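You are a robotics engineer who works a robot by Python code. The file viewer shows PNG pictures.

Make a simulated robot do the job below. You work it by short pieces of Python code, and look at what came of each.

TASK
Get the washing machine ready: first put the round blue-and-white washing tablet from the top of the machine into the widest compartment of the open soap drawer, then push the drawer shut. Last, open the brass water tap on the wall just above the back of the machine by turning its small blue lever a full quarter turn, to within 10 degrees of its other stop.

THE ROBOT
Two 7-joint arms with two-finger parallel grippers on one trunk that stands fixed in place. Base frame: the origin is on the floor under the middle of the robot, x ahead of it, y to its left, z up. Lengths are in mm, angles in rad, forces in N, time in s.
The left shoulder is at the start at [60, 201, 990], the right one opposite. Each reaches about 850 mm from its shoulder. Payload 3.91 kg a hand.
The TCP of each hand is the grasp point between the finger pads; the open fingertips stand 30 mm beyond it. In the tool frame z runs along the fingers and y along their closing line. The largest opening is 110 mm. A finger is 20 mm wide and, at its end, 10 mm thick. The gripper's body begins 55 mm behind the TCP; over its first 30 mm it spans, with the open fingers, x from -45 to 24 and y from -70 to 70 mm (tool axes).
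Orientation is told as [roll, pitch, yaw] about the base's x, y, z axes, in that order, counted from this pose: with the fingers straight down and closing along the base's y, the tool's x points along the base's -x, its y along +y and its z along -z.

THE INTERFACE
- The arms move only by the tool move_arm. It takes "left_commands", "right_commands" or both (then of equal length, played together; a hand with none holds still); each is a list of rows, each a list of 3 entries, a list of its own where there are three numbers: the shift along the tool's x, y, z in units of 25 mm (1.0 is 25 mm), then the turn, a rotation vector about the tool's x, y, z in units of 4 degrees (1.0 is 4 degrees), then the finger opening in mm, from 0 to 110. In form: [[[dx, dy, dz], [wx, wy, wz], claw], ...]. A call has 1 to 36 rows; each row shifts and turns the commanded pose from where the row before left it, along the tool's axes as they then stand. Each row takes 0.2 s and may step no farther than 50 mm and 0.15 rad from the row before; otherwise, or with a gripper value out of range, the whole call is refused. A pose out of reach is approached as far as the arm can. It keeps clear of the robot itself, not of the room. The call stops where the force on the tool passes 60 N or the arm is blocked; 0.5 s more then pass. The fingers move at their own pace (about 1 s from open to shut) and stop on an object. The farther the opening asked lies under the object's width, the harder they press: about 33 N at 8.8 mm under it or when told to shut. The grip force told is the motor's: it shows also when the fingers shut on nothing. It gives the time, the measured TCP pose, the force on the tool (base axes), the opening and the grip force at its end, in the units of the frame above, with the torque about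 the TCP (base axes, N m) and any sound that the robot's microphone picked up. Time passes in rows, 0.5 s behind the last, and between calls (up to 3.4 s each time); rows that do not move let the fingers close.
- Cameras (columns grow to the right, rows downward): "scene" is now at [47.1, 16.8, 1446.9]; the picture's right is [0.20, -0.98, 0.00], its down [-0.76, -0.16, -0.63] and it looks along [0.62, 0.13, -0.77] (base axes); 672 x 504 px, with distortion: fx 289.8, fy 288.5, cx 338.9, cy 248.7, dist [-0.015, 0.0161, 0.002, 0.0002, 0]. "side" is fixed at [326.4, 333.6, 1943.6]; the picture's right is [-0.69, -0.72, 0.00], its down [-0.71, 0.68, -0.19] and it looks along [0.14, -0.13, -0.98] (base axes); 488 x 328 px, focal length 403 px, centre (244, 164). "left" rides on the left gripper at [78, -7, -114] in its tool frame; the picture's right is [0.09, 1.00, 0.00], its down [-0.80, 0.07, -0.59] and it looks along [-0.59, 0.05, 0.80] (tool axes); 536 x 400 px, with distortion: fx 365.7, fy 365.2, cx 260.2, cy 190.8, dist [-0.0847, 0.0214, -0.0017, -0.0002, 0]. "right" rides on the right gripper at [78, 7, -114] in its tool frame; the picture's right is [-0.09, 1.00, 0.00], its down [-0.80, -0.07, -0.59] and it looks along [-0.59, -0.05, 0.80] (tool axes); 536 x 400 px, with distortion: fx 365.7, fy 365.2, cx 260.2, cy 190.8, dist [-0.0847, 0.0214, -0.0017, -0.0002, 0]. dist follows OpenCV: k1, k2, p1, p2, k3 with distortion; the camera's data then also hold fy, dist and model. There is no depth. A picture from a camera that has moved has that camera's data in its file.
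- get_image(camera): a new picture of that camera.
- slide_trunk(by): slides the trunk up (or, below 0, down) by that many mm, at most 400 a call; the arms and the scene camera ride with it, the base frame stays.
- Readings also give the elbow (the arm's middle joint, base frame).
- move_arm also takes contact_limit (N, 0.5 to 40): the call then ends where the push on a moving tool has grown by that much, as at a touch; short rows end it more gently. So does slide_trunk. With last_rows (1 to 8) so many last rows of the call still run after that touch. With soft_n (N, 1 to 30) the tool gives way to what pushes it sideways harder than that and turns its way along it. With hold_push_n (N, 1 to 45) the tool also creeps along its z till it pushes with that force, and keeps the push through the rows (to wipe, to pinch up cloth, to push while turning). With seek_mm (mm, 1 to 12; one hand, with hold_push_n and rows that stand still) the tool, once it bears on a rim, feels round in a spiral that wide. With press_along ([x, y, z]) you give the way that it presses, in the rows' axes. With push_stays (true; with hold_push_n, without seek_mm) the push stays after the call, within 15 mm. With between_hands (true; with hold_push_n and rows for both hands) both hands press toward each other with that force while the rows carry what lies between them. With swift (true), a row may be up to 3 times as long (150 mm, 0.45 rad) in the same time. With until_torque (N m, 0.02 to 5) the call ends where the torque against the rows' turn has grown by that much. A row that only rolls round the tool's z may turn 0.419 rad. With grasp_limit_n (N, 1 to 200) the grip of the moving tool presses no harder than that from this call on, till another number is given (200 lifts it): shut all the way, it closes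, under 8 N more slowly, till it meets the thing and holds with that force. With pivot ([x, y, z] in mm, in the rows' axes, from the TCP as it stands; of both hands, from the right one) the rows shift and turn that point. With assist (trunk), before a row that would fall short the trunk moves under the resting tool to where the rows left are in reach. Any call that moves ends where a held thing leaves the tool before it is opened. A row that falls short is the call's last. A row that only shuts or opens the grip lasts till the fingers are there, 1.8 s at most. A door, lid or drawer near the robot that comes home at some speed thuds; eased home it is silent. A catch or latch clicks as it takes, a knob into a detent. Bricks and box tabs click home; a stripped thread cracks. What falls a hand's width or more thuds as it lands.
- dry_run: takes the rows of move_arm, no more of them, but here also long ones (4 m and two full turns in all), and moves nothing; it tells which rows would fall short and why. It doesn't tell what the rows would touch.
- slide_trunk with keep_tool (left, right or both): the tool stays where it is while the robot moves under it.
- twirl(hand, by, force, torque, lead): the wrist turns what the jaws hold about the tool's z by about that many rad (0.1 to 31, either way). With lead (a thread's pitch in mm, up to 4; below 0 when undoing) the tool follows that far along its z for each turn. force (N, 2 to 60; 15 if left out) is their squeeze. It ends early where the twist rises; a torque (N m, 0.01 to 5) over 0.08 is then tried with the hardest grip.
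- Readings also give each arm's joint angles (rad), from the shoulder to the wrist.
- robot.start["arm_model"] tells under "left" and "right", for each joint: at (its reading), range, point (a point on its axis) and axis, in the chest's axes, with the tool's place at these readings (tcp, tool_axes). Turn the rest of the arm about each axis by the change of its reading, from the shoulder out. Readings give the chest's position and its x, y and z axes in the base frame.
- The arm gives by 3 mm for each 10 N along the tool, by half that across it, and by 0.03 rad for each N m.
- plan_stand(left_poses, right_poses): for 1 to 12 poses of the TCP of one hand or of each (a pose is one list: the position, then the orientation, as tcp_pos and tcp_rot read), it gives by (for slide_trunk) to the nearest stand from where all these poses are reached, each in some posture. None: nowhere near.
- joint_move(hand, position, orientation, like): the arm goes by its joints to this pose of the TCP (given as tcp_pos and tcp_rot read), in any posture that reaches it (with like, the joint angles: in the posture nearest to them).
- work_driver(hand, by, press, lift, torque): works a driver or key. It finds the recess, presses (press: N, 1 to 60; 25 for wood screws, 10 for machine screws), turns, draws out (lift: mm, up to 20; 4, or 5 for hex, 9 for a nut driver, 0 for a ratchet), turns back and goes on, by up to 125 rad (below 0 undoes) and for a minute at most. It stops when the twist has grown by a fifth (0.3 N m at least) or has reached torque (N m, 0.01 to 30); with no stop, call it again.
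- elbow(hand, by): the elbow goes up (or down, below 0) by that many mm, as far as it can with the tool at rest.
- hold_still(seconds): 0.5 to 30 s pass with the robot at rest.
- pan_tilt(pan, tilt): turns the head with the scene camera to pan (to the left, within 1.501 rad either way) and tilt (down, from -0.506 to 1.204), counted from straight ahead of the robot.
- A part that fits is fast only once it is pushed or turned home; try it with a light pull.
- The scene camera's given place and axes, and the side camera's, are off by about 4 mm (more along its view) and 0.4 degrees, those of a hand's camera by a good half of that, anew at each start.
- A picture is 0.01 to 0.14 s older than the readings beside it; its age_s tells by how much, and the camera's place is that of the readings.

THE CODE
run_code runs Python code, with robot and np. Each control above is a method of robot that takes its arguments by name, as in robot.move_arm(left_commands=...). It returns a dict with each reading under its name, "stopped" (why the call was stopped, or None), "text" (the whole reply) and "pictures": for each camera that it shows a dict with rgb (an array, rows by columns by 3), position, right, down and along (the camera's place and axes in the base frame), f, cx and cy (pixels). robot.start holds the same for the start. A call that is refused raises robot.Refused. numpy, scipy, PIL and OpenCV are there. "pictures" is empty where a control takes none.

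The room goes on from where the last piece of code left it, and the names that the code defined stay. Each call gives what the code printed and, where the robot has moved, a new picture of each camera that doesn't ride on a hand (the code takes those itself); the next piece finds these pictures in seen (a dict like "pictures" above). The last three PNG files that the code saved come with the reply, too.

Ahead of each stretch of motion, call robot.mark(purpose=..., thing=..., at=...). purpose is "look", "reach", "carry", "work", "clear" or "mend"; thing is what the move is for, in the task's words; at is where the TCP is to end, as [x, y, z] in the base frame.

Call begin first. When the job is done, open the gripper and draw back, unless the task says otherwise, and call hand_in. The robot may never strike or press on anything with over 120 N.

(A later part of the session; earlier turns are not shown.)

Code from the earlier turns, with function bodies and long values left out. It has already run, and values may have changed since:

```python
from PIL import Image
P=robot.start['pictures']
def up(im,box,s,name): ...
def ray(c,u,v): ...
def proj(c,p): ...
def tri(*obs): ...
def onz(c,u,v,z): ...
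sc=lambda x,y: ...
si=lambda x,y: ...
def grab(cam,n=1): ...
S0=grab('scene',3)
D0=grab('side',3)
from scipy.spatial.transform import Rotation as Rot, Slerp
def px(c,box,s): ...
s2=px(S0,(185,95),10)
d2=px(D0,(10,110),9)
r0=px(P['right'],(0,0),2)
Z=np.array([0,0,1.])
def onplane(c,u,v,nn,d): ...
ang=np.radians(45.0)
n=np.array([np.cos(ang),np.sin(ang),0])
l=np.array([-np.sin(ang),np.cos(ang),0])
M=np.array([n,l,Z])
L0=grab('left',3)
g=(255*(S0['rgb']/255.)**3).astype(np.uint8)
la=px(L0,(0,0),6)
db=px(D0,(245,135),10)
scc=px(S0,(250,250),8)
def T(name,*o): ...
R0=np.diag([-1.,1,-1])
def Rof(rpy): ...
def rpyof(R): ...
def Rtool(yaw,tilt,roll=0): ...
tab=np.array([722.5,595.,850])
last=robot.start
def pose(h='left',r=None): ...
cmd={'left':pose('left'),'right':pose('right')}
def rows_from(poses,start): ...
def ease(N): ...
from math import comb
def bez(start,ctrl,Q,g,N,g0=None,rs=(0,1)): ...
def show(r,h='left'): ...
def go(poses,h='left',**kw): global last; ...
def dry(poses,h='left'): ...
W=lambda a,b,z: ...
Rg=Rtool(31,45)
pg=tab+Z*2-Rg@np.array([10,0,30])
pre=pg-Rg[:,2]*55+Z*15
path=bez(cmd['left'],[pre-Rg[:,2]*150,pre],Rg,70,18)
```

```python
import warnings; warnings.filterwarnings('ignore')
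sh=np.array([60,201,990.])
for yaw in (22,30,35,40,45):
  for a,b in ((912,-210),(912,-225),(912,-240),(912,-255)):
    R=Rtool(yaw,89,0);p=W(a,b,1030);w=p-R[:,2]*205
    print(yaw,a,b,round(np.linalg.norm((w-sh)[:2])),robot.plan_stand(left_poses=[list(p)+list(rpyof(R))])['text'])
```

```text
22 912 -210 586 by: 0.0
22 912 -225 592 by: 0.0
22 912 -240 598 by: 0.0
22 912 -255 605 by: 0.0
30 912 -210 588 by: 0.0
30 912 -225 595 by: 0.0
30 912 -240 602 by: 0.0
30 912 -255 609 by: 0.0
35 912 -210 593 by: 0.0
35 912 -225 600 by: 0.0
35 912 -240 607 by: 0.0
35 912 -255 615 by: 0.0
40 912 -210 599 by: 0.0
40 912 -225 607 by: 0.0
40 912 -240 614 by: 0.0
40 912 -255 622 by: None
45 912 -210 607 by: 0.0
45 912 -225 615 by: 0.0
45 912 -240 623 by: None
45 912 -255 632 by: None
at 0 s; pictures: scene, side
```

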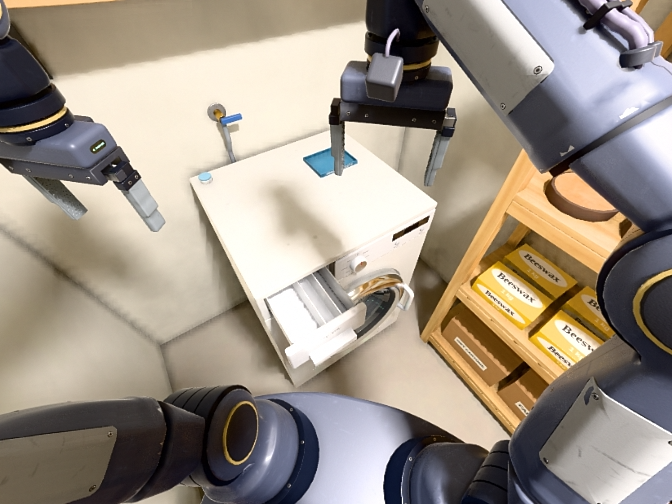

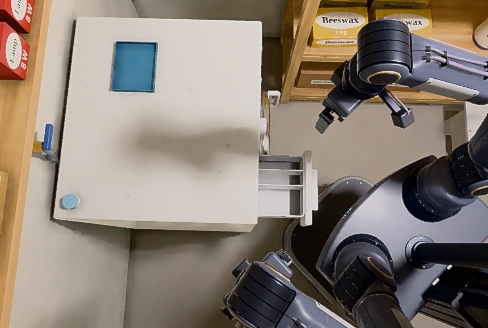

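```python
robot.mark(purpose='reach',thing='washing tablet',at=list(map(float,pg)))
r=go(path); print(r['text'])
L1=grab('left',2); Image.fromarray(L1['rgb']).resize((1072,800),Image.BICUBIC).save('a.png')
print(proj(L1,[tab,tab+Z*22])*2)
```

```text
t 4.8 stopped None pos [676.9 567.1 936.3] M [879.6 -77.6 936.3] rot [0.001, -0.786, 0.539] F(M) [0.4 0.3 0.4] Tq(M) [-0.04 -0.02 -0.01] w 69.8 ff 0.1 q [0.349, 0.791, -0.23, 0.962, -0.283, 0.452, 0.175] elbow M [ 457.   53. 1183.] chest [2.2, 1.4, 989.6]
left joints allow a turn about the tool's z of [3.491, -3.491]
time_s: 4.8
left_tcp_pos: [676.9, 567.1, 936.3]
left_tcp_rot: [0.001, -0.786, 0.539]
left_contact_force: [0.1, 0.5, 0.4]
left_ft_torque: [-0.01, -0.04, -0.01]
left_grip_width: 69.8
left_finger_force: 0.1
left_joint angles: [0.349, 0.791, -0.23, 0.962, -0.283, 0.452, 0.175]
left_elbow: [285.2, 360.6, 1183.2]
right_tcp_pos: [377.5, 20.7, 1229.6]
right_tcp_rot: [-0.001, 0.002, 0.001]
right_contact_force: [-0.3, 0.4, -0.2]
right_ft_torque: [0.03, 0.0, 0.0]
right_grip_width: 109.8
right_finger_force: 0.0
right_joint angles: [-0.869, 0.527, -0.03, 0.88, -0.236, 1.99, 0.773]
right_elbow: [171.4, -180.0, 1309.4]
left joints allow a turn about the tool's z of: [3.491, -3.491]
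trunk travel left (down, up): [-434.0, 156.0]
chest position: [2.2, 1.4, 989.6]
chest axes: [[1.0, 0.0, -0.002], [0.0, 1.0, -0.0012], [0.002, 0.0012, 1.0]]
head pan, tilt: [0.202, 0.881]
[[523.813  94.054]
 [519.113 165.59 ]]
at 5 s; pictures: scene, side, a.png
```

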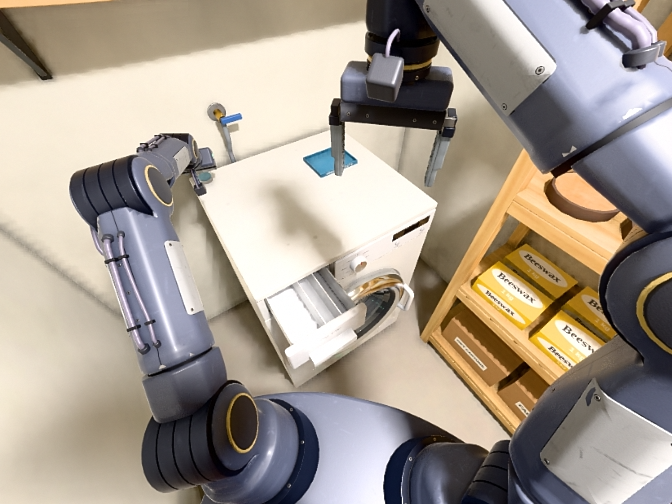

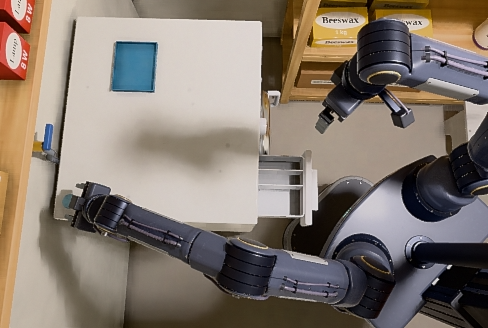

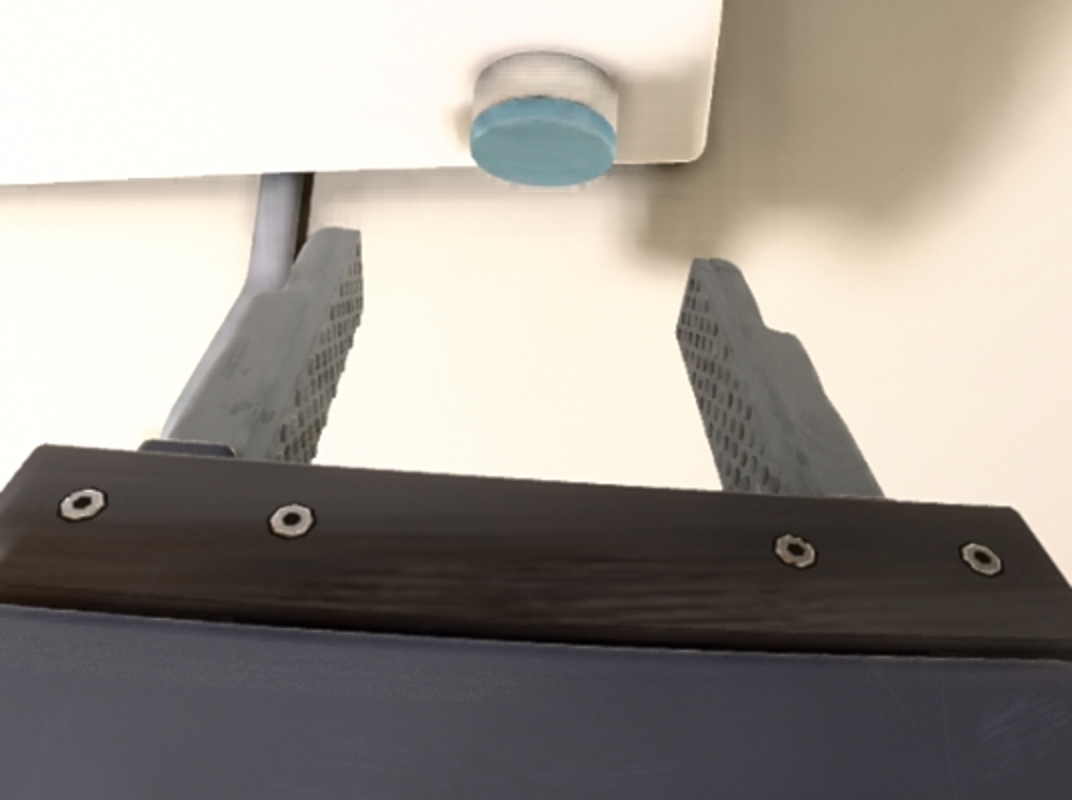

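```python
from scipy.optimize import least_squares
p,R=pose()
tips=[p+R@np.array([x,y,30]) for y in (-34.9,34.9) for x in (10,-10)]
print(proj(L1,tips)*2+.5)
p0,Rs=pose('left',robot.start)
print(proj(P['left'],[p0+Rs@np.array([x,y,30]) for y in (-55,55) for x in (10,-10)])*2+.5)
print('cam in tool',R.T@(L1['position']-p),Rs.T@(P['left']['position']-p0))
l1=px(L1,(0,0),2)
top=[(470,148),(545,186),(615,158),(545,119),(500,178),(590,180),(500,125),(590,131)]
bot=[(545,51),(500,58),(590,65),(477,80),(615,88)]
def fit(pts,z):
    q=np.array([onz(*l1(*u),z)[:2] for u in pts])
    s=least_squares(lambda x:np.linalg.norm(q-x[:2],axis=1)-x[2],[722,595,20]);return s.x,np.abs(s.fun).max()
for z in (864,868,872,876): print('top',z,fit(top,z),onz(*d2(540,822),z),onz(*s2(198,813),z))
for z in (846,850,854): print('bot',z,fit(bot,z))
print('side dia',np.linalg.norm(onz(*d2(468,822),870)-onz(*d2(611,822),870)))
print('corner',tri(l1(706,161),si(217,872),sc(80,396)),onz(*l1(706,161),850))
print('tab',tri(l1(543,155),d2(540,822),s2(198,813)))
up(L1['rgb'],(140,0,400,200),5,'a.png')
```

```text
[[357.365 229.174]
 [360.831 308.712]
 [675.946 254.709]
 [658.229 330.915]]
[[266.439 224.333]
 [276.059 304.549]
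 [768.517 265.451]
 [744.79  340.451]]
cam in tool [  79.336   -5.791 -115.805] [  79.529   -6.1   -114.541]
top 864 (array([726.796, 605.39 ,  21.231]), np.float64(0.5422717882681347)) [730.927 594.831 864.   ] [733.604 610.563 864.   ]
top 868 (array([720.049, 600.729,  20.364]), np.float64(0.5201382451582219)) [729.429 593.863 868.   ] [728.893 606.489 868.   ]
top 872 (array([713.302, 596.068,  19.498]), np.float64(0.49800470202257685)) [727.93  592.895 872.   ] [724.182 602.414 872.   ]
top 876 (array([706.556, 591.408,  18.631]), np.float64(0.47587116066513957)) [726.431 591.927 876.   ] [719.471 598.34  876.   ]
bot 846 (array([723.53 , 602.553,  20.325]), np.float64(0.7689558942918779))
bot 850 (array([717.942, 598.714,  19.625]), np.float64(0.7424403883174406))
bot 854 (array([712.355, 594.874,  18.924]), np.float64(0.7159243887637032))
side dia 42.39430479334528
corner (array([723.564, 661.912, 850.986]), [7.2, 7.8, 1.9]) [716.36  664.175 850.   ]
tab (array([724.897, 599.346, 869.354]), [5.1, 7.1, 4.1])
at 5 s; pictures: a.png
```

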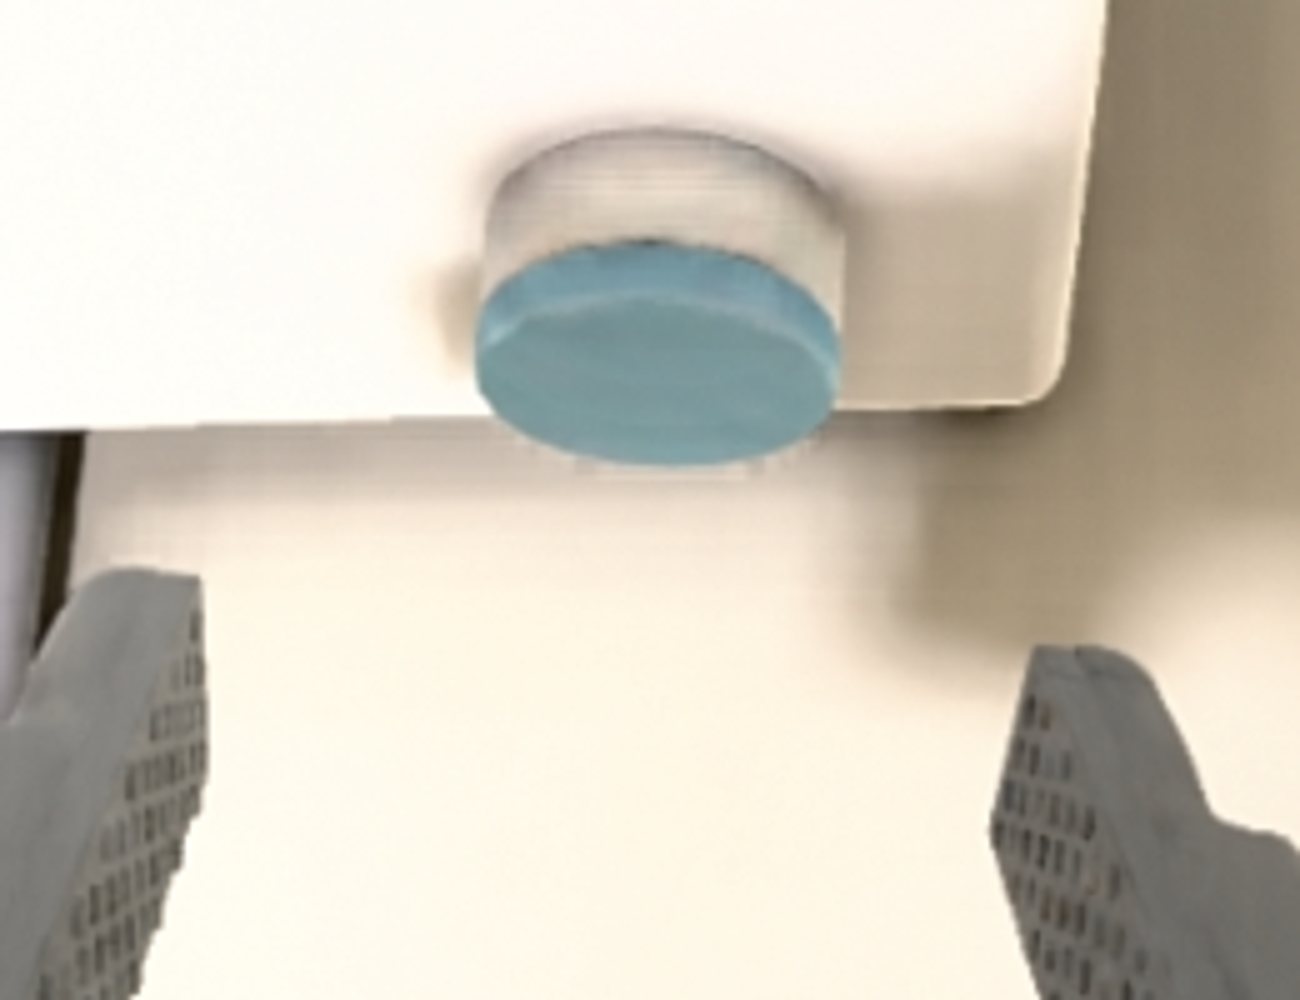

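```python
tab=np.array([722.,598.9,850]); pg=tab+Z*2.5-Rg@np.array([10,0,30])
robot.mark(purpose='reach',thing='washing tablet',at=list(map(float,pg)))
path=bez(cmd['left'],[pg],Rg,60,7)
d=dry(path)
if 'every row' in d['text']:
    r=go(path)
    L2=grab('left',2); Image.fromarray(L2['rgb']).resize((1072,800),Image.BICUBIC).save('a.png')
    print(proj(L2,[tab,tab+Z*19])*2)
```

```text
every row is in reach
t 6.5 stopped None pos [708.3 590.5 881.3] M [918.4 -83.3 881.3] rot [-0.002, -0.784, 0.54] F(M) [ 0.6  0.6 -0.5] Tq(M) [-0.04  0.01 -0.03] w 60.0 ff 0.1 q [0.435, 1.002, -0.175, 0.698, -0.251, 0.492, 0.117] elbow M [ 492.   41. 1121.] chest [2.4, 1.6, 989.6]
left joints allow a turn about the tool's z of [3.491, -3.316]
[[519.911 224.709]
 [514.441 308.838]]
at 7 s; pictures: scene, side, a.png
```

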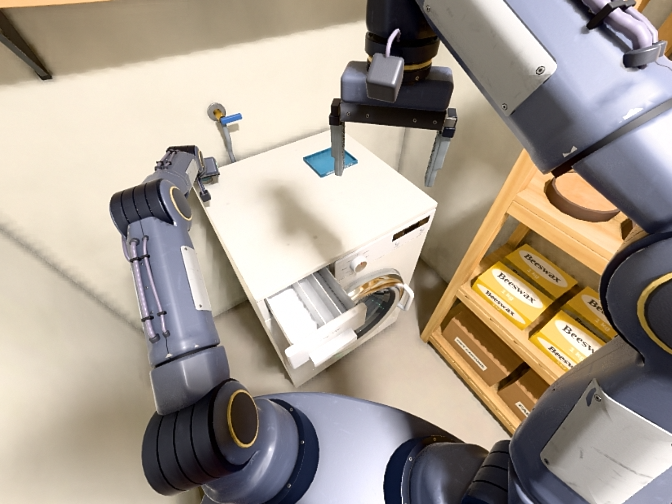

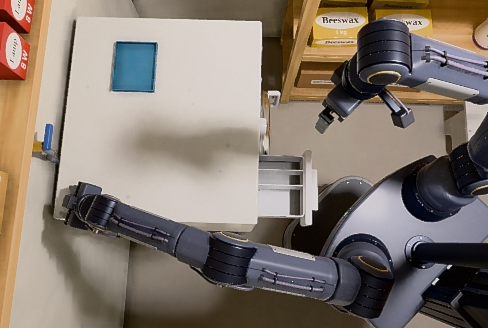

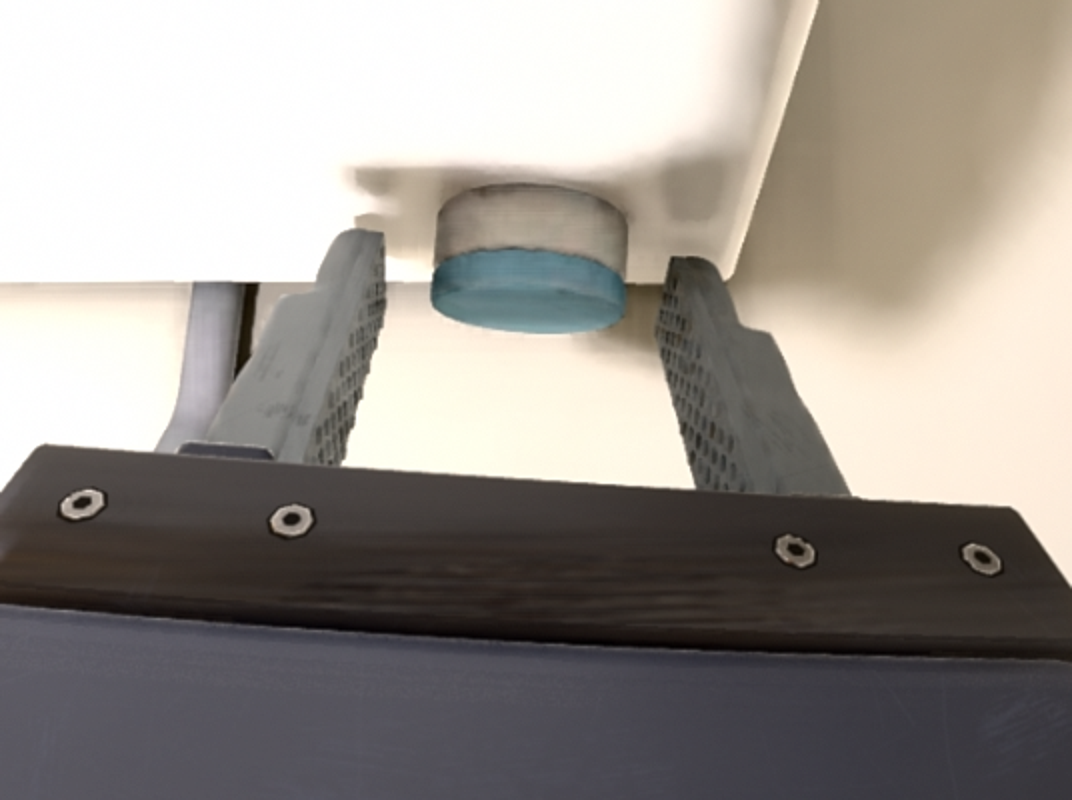

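```python
r=go([(pg,Rg,0)],grasp_limit_n=14)
L3=grab('left',2); Image.fromarray(L3['rgb']).resize((1072,800),Image.BICUBIC).save('a.png')
```

```text
t 8.5 stopped None pos [710.3 590.1 882.5] M [919.5 -85.  882.5] rot [-0.003, -0.783, 0.543] F(M) [ 0.3 -0.3  0.3] Tq(M) [ 0.02 -0.01  0.  ] w 39.2 ff 12.0 q [0.436, 1.0, -0.171, 0.698, -0.248, 0.494, 0.115] elbow M [ 492.   40. 1120.] chest [2.4, 1.6, 989.6]
left_mean force [-0.07, -0.03, 0.19]
right_mean force [0.17, -0.16, -0.15]
left joints allow a turn about the tool's z of [3.491, -3.316]
at 9 s; pictures: scene, side, a.png
```

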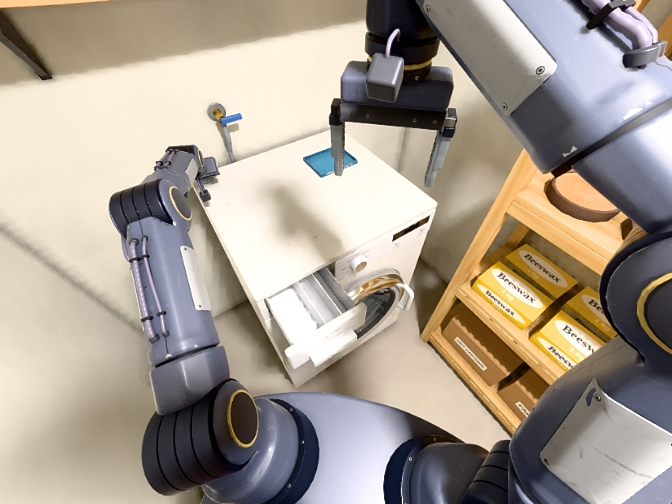

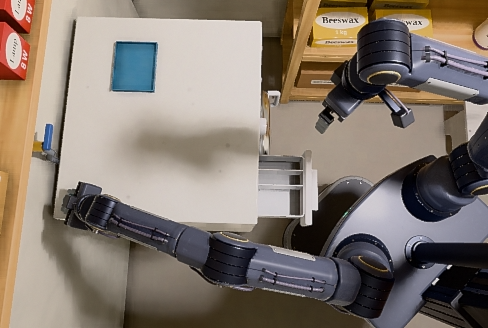

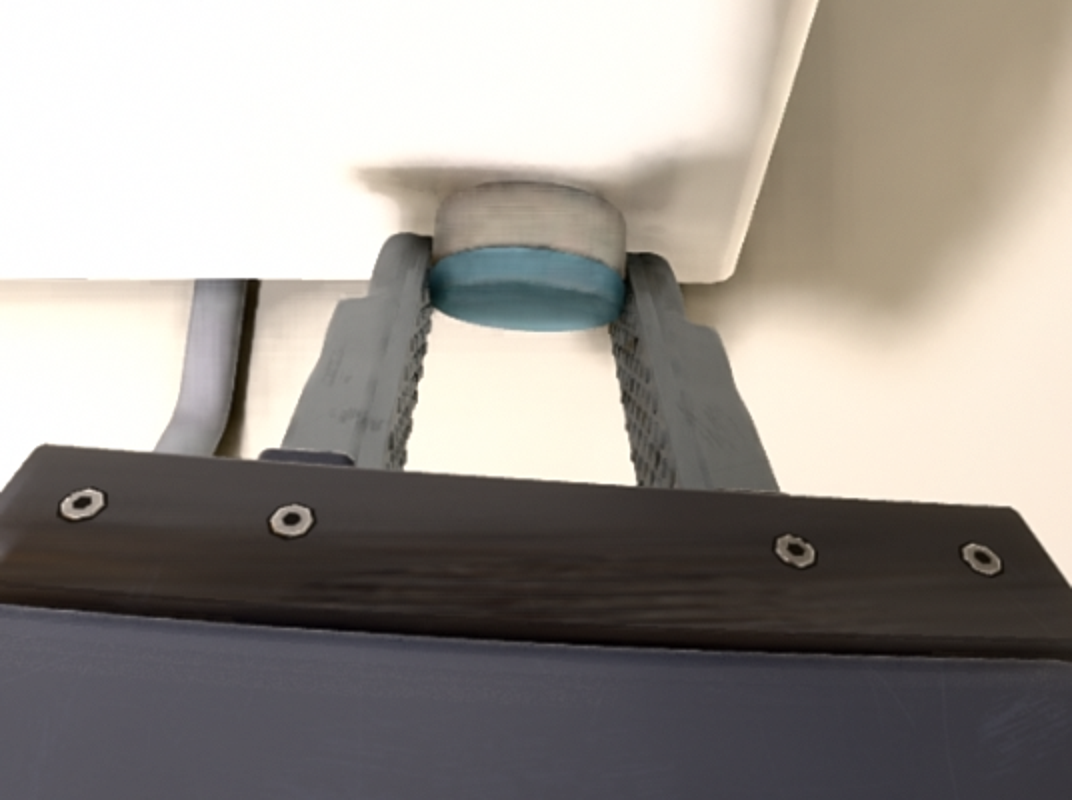

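```python
tab_t=Rg.T@(tab+Z*9.5-pg); print(tab_t)
Rd=Rtool(45,18); above=W(388,-116,880)-Rd@tab_t
path=bez(cmd['left'],[pg+Z*80-n*35,above+Z*90+n*60,above],Rd,0,22)
d=dry(path)
print([round(float((q+Q@tab_t)[2])) for q,Q,g in path],[round(float((q+Q@tab_t)@n)) for q,Q,g in path])
if 'every row' in d['text']:
    robot.mark(purpose='carry',thing='washing tablet',at=list(map(float,W(388,-116,770)-Rd@tab_t)))
    r=go(path)
    L4=grab('left',2); Image.fromarray(L4['rgb']).resize((1072,800),Image.BICUBIC).save('a.png')
    R4=grab('right',2); Image.fromarray(R4['rgb']).resize((1072,800),Image.BICUBIC).save('b.png')
```

```text
[ 5.05  0.   25.05]
every row is in reach
[864, 870, 877, 885, 894, 903, 911, 918, 925, 930, 933, 934, 934, 932, 928, 922, 915, 907, 900, 892, 885, 880] [931, 926, 917, 904, 886, 861, 832, 797, 758, 715, 671, 626, 583, 542, 505, 474, 447, 426, 410, 399, 392, 388]
t 13.7 stopped None pos [352.6 188.3 905.2] M [ 382.5 -116.2  905.2] rot [0.001, -0.312, 0.782] F(M) [-0.6 -0.4 -0.5] Tq(M) [ 0.01  0.04 -0.01] w 39.2 ff 11.8 q [-0.86, 0.246, -0.559, 2.264, -0.731, 0.763, 1.623] elbow M [ 260.  101. 1319.] chest [0.8, 0.2, 988.8]
left joints allow a turn about the tool's z of [4.712, -2.967]
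at 14 s; pictures: scene, side, a.png, b.png
```

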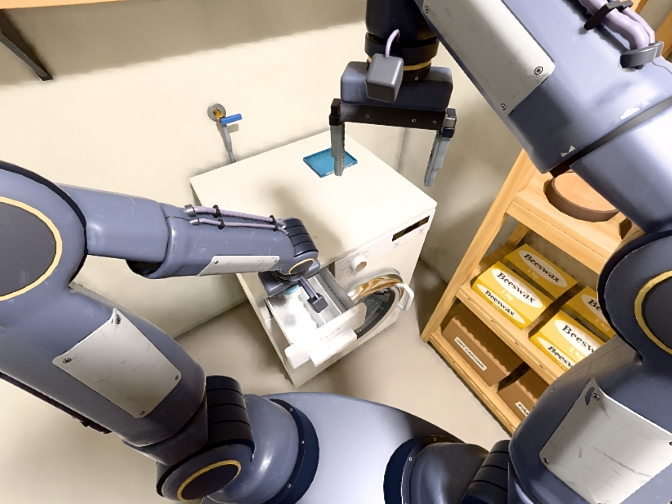

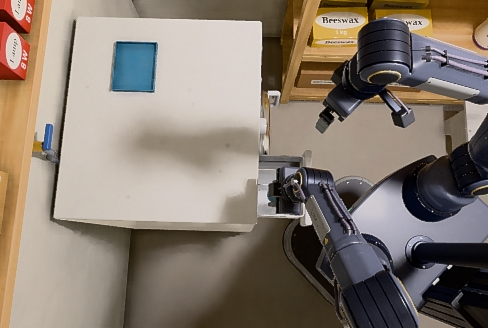

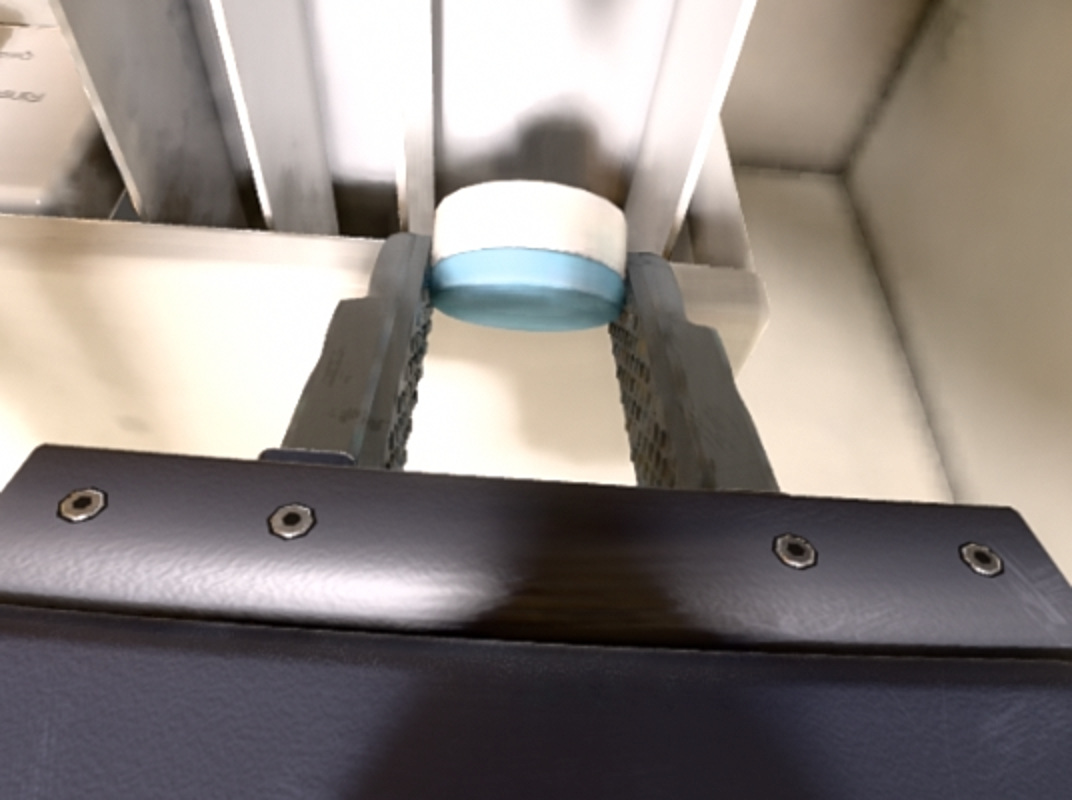

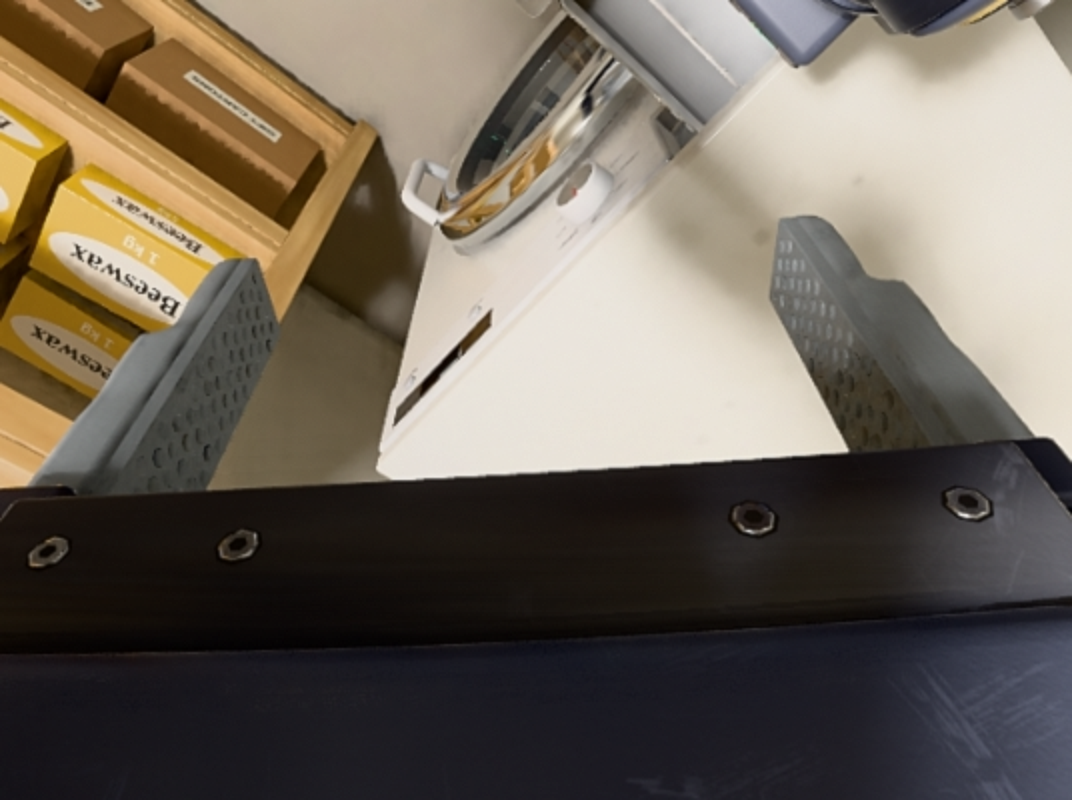

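```python
l4=px(L4,(0,0),2)
def line_n(*obs):
    A=[];b=[]
    for c,u,v in obs:
        o,r=ray(c,u,v);o=(M@o)[1:];r=(M@r)[1:];r/=np.linalg.norm(r);nn=np.array([-r[1],r[0]]);A.append(nn);b.append(nn@o)
    x=np.linalg.lstsq(np.array(A),np.array(b),rcond=None)[0];return x.round(1),(np.array(A)@x-b).round(1)
print('div1 top',line_n(l4(402,200),la(815,655),la(600,450)))
print('div2 top',line_n(l4(216,5),l4(267,215),la(275,382),la(630,695)))
print('left top',line_n(l4(750,5),l4(682,210),la(640,10),la(720,97)))
print('div1 floor',line_n(l4(432,5),l4(434,170),la(510,170),la(922,555)))
for z in (805,810,815): print(z,[(M@onz(*l4(*u),z)).round(1) for u in [(402,200),(750,5),(682,210),(216,5),(267,215)]])
for z in (745,755): print(z,[(M@onz(*l4(*u),z)).round(1) for u in [(432,5),(434,170),(676,3),(638,170)]])
for z in (850,): print(z,[(M@onz(*l4(*u),z)).round(1) for u in [(0,243),(370,270),(765,312)]])
print([(M@onplane(*l4(*u),n,428)).round(1) for u in [(0,214),(370,238),(750,268)]])
g=(255*(L4['rgb']/255.)**2).astype(np.uint8); up(g,(90,0,410,200),4,'a.png')
S4=grab('scene',2); up(S4['rgb'],(240,220,380,380),7,'b.png')
```

```text
div1 top (array([-151.4,  815.2]), array([ 0. ,  0.8, -0.8]))
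div2 top (array([-194.8,  816.4]), array([-0.1,  0.1, -0.4,  0.4]))
left top (array([-65.5, 819.6]), array([-0.1,  0.1, -0.4,  0.4]))
div1 floor (array([-149.3,  741.5]), array([-0.1,  0.1,  0.9, -0.9]))
805 [array([ 435.5, -153.1,  805. ]), array([360.5, -60.7, 805. ]), array([430. , -60.9, 805. ]), array([ 373. , -199.4,  805. ]), array([ 446.3, -199.7,  805. ])]
810 [array([ 431.1, -152.2,  810. ]), array([358.1, -62.3, 810. ]), array([425.8, -62.5, 810. ]), array([ 370.4, -197.3,  810. ]), array([ 441.7, -197.6,  810. ])]
815 [array([ 426.8, -151.4,  815. ]), array([355.8, -63.9, 815. ]), array([421.6, -64.1, 815. ]), array([ 367.7, -195.2,  815. ]), array([ 437.1, -195.5,  815. ])]
745 [array([ 399.6, -148.9,  745. ]), array([ 470.1, -149. ,  745. ]), array([390.8, -66.2, 745. ]), array([461.4, -64.8, 745. ])]
755 [array([ 394.5, -147.8,  755. ]), array([ 462.1, -147.9,  755. ]), array([386. , -68.5, 755. ]), array([453.8, -67.1, 755. ])]
850 [array([ 421.6, -260.2,  850. ]), array([ 422.4, -155.7,  850. ]), array([427.2, -41.5, 850. ])]
[array([ 428. , -271.7,  831.9]), array([ 428. , -158.9,  831.6]), array([428. , -42.8, 831.5])]
at 14 s; pictures: a.png, b.png
```

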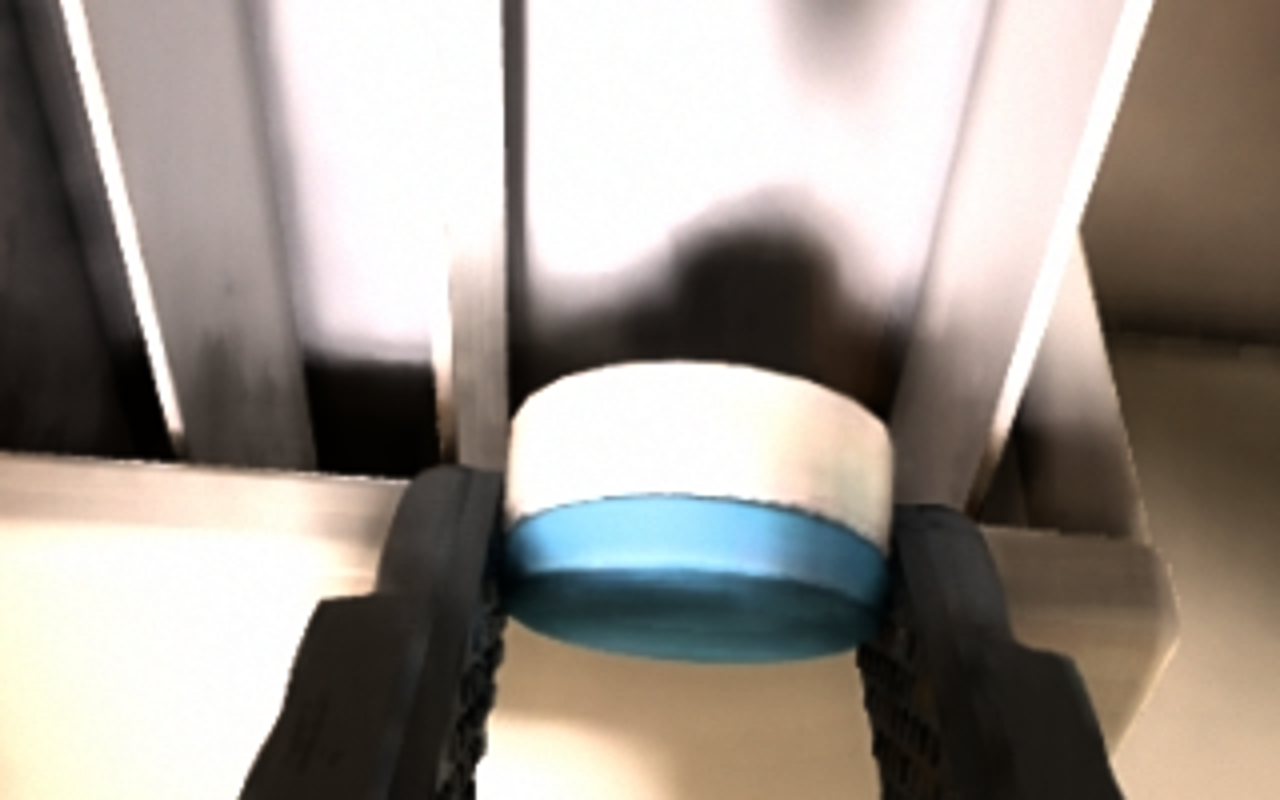

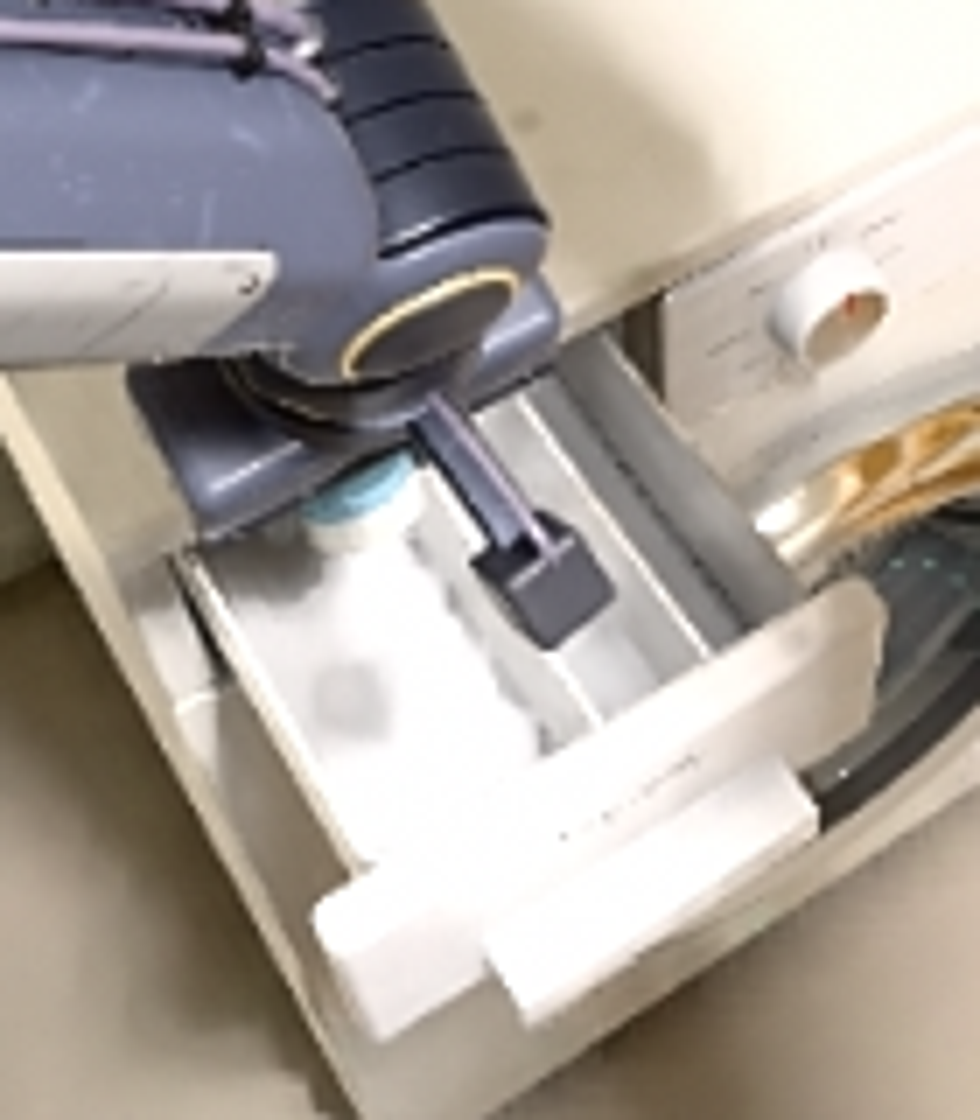

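```python
tp=lambda a,b,z:W(a,b,z)-Rd@tab_t
path=bez(cmd['left'],[tp(385,-111,865),tp(385,-111,840),tp(385,-111,785)],Rd,0,9)
path2=[(tp(385,-111,785-3*i),Rd,0) for i in range(1,11)]
d=dry(path+path2)
if 'every row' in d['text']:
    robot.mark(purpose='carry',thing='washing tablet',at=list(map(float,tp(385,-111,765))))
    r=go(path)
    if not r['stopped'] and np.linalg.norm(r['left_contact_force'])<3.5:
        r=go(path2,contact_limit=3)
    L5=grab('left',2); Image.fromarray(L5['rgb']).resize((1072,800),Image.BICUBIC).save('a.png')
```

```text
every row is in reach
t 15.9 stopped None pos [347.8 190.4 811.4] M [ 380.6 -111.3  811.4] rot [0.001, -0.312, 0.782] F(M) [-0.2 -0.6  0.2] Tq(M) [ 0.02  0.05 -0.04] w 39.2 ff 13.0 q [-0.819, 0.613, -0.672, 2.361, -0.92, 0.302, 1.885] elbow M [ 249.  -19. 1297.] chest [1.0, -0.0, 988.8]
left joints allow a turn about the tool's z of [5.236, -3.142]
t 18.6 stopped stopped in row 10 (left hand): the force on the tool changed by as much as was asked; the commanded pose now lies on the row's line, as far along as the tool got pos [349.1 189.3 783.8] M [ 380.7 -113.   783.8] rot [0.001, -0.312, 0.782] F(M) [ 0.3 -0.3 -0.4] Tq(M) [ 0.02  0.01 -0.02] w 39.2 ff 12.4 q [-0.845, 0.773, -0.745, 2.361, -0.951, 0.141, 1.963] elbow M [ 238.  -68. 1276.] chest [1.0, -0.0, 988.7]
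left joints allow a turn about the tool's z of [5.411, -3.316]
stopped in row 10 (left hand) the force on the tool changed by as much as was asked; the commanded pose now lies on the row's line, as far along as the tool got
at 19 s; pictures: scene, side, a.png
```

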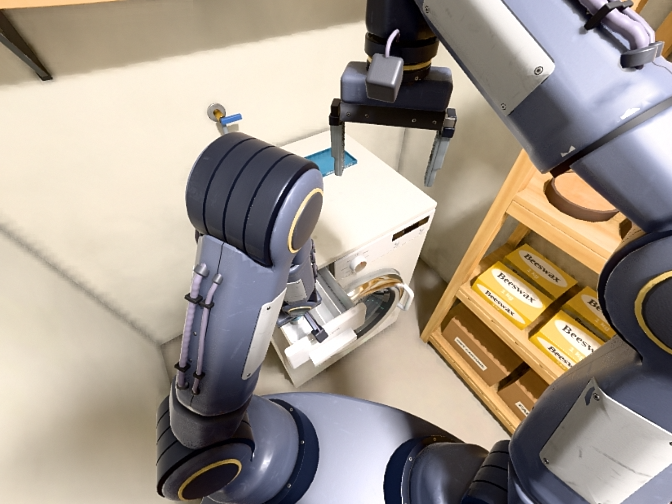

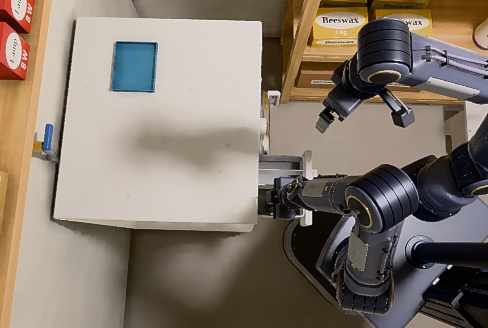

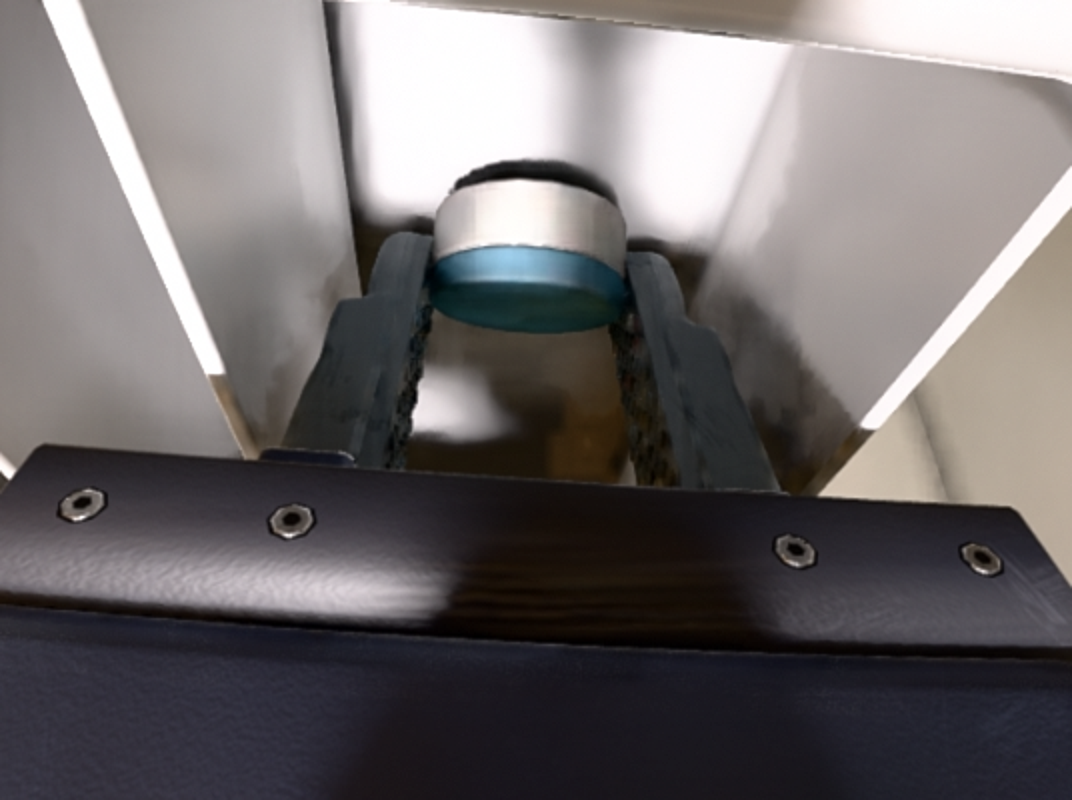

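```python
p,R=cmd['left']
robot.mark(purpose='clear',thing='washing tablet',at=list(map(float,p+Z*100)))
r=go([(p,R,46)])
L6=grab('left',2); Image.fromarray(L6['rgb']).resize((1072,800),Image.BICUBIC).save('a.png')
print('handle root',M@onplane(*scc(475,830),n,282),M@onplane(*scc(810,622),n,282))
for yaw in (45,):
  for t in (20,30,40,50):
    Rp=Rtool(yaw,t); tipp=lambda a,b,z:W(a,b,z)-Rp@np.array([-10,0,30])
    print(yaw,t); dry([(p+Z*95,R,46),(tipp(265,-152,870),Rp,46),(tipp(265,-152,808),Rp,46),(tipp(430,-152,808),Rp,46)])
```

```text
t 19.4 stopped None pos [349.5 189.2 783.9] M [ 380.9 -113.3  783.9] rot [0.0, -0.311, 0.79] F(M) [ 0.1  0.6 -0.4] Tq(M) [-0.    0.04  0.02] w 46.5 ff 0.0 q [-0.84, 0.77, -0.738, 2.358, -0.944, 0.15, 1.963] elbow M [ 237.  -71. 1279.] chest [1.0, -0.0, 988.8]
left_mean force [-0.03, -0.38, 0.08]
right_mean force [0.19, -0.15, 0.03]
left joints allow a turn about the tool's z of [5.411, -3.316]
handle root [282.    -94.96  773.111] [ 282.    -213.449  770.485]
45 20
every row is in reach
45 30
every row is in reach
45 40
every row is in reach
45 50
left hand would fall short: row 3, 4 (row 3: the arm would meet the robot's body; short by 9.0 mm and 0.0 rad; another posture of the arm reaches the last pose; with assist the robot looks for a place from which the rows are in reach)
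at 19 s; pictures: scene, side, a.png
```

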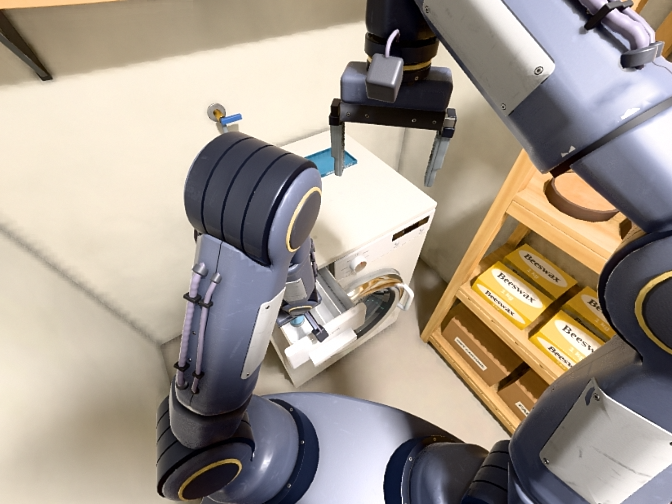

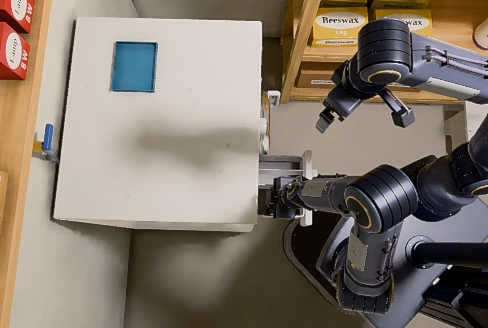

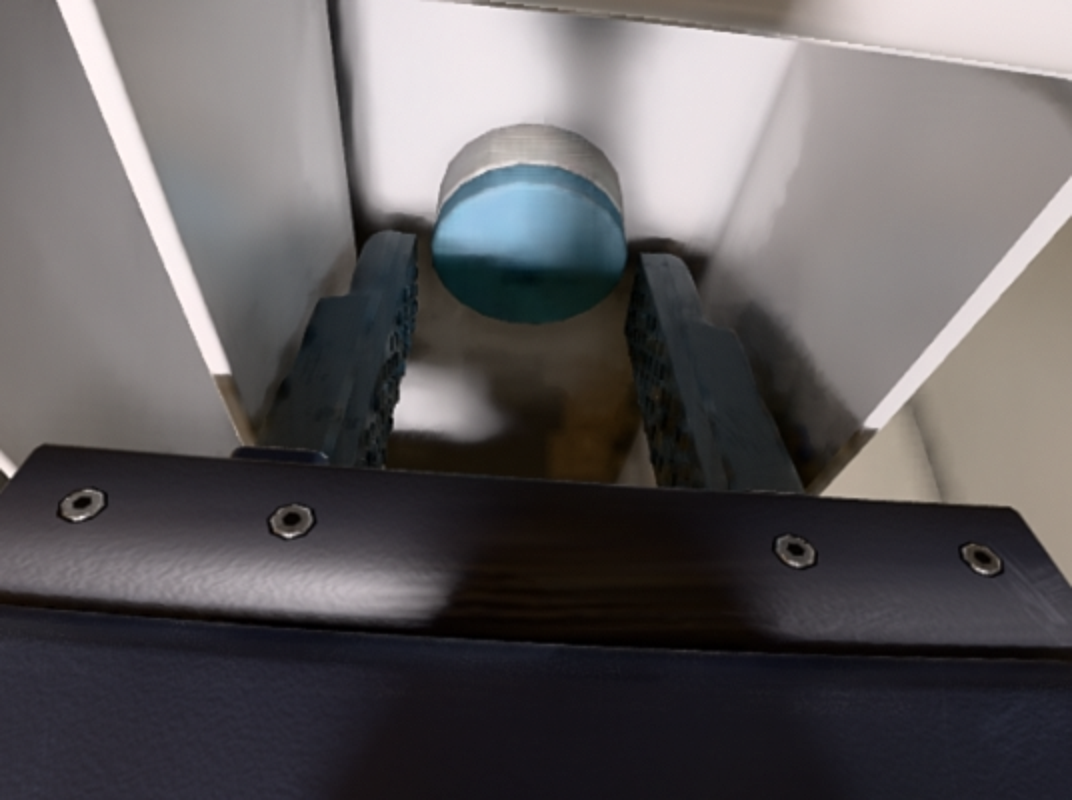

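```python
from scipy.interpolate import CubicSpline
def spl(start,pts,Q,g,N,off=np.zeros(3),rs=(0,1)):
    p,R=start;pts=np.array([p+R@off]+list(pts));d=np.r_[0,np.cumsum(np.linalg.norm(np.diff(pts,axis=0),axis=1))];cs=CubicSpline(d/d[-1],pts,bc_type='natural')
    sl=Slerp([0,1],Rot.from_matrix([R,Q]));out=[]
    for s in np.clip(ease(N),0,1):
        u=np.clip((s-rs[0])/(rs[1]-rs[0]),0,1);Rk=sl(u).as_matrix();out.append((cs(s)-Rk@off,Rk,g(s) if callable(g) else g))
    return out
Rp=Rtool(45,30); tipc=np.array([0,0,30.])
path=spl(cmd['left'],[W(*x) for x in [(388,-112,790),(378,-112,830),(350,-118,862),(305,-133,872),(268,-146,858),(256,-150,830),(257,-150,803)]],Rp,46,16,tipc,(0.2,1))
d=dry(path)
if 'every row' in d['text']:
    robot.mark(purpose='reach',thing='soap drawer',at=list(map(float,path[-1][0])))
    r=go(path)
    L7=grab('left',2); Image.fromarray(L7['rgb']).resize((1072,800),Image.BICUBIC).save('a.png')
```

```text
every row is in reach
t 23.1 stopped None pos [277.5  64.8 828.9] M [ 242.  -150.4  828.9] rot [-0.003, -0.525, 0.788] F(M) [-0.7 -1.1 -0.4] Tq(M) [ 0.02  0.01 -0.01] w 46.5 ff 0.1 q [-1.361, 0.782, -0.457, 2.342, -0.745, 0.599, 2.412] elbow M [ 127.  -31. 1297.] chest [1.2, -0.6, 989.6]
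left joints allow a turn about the tool's z of [5.934, -0.873]
at 23 s; pictures: scene, side, a.png
```

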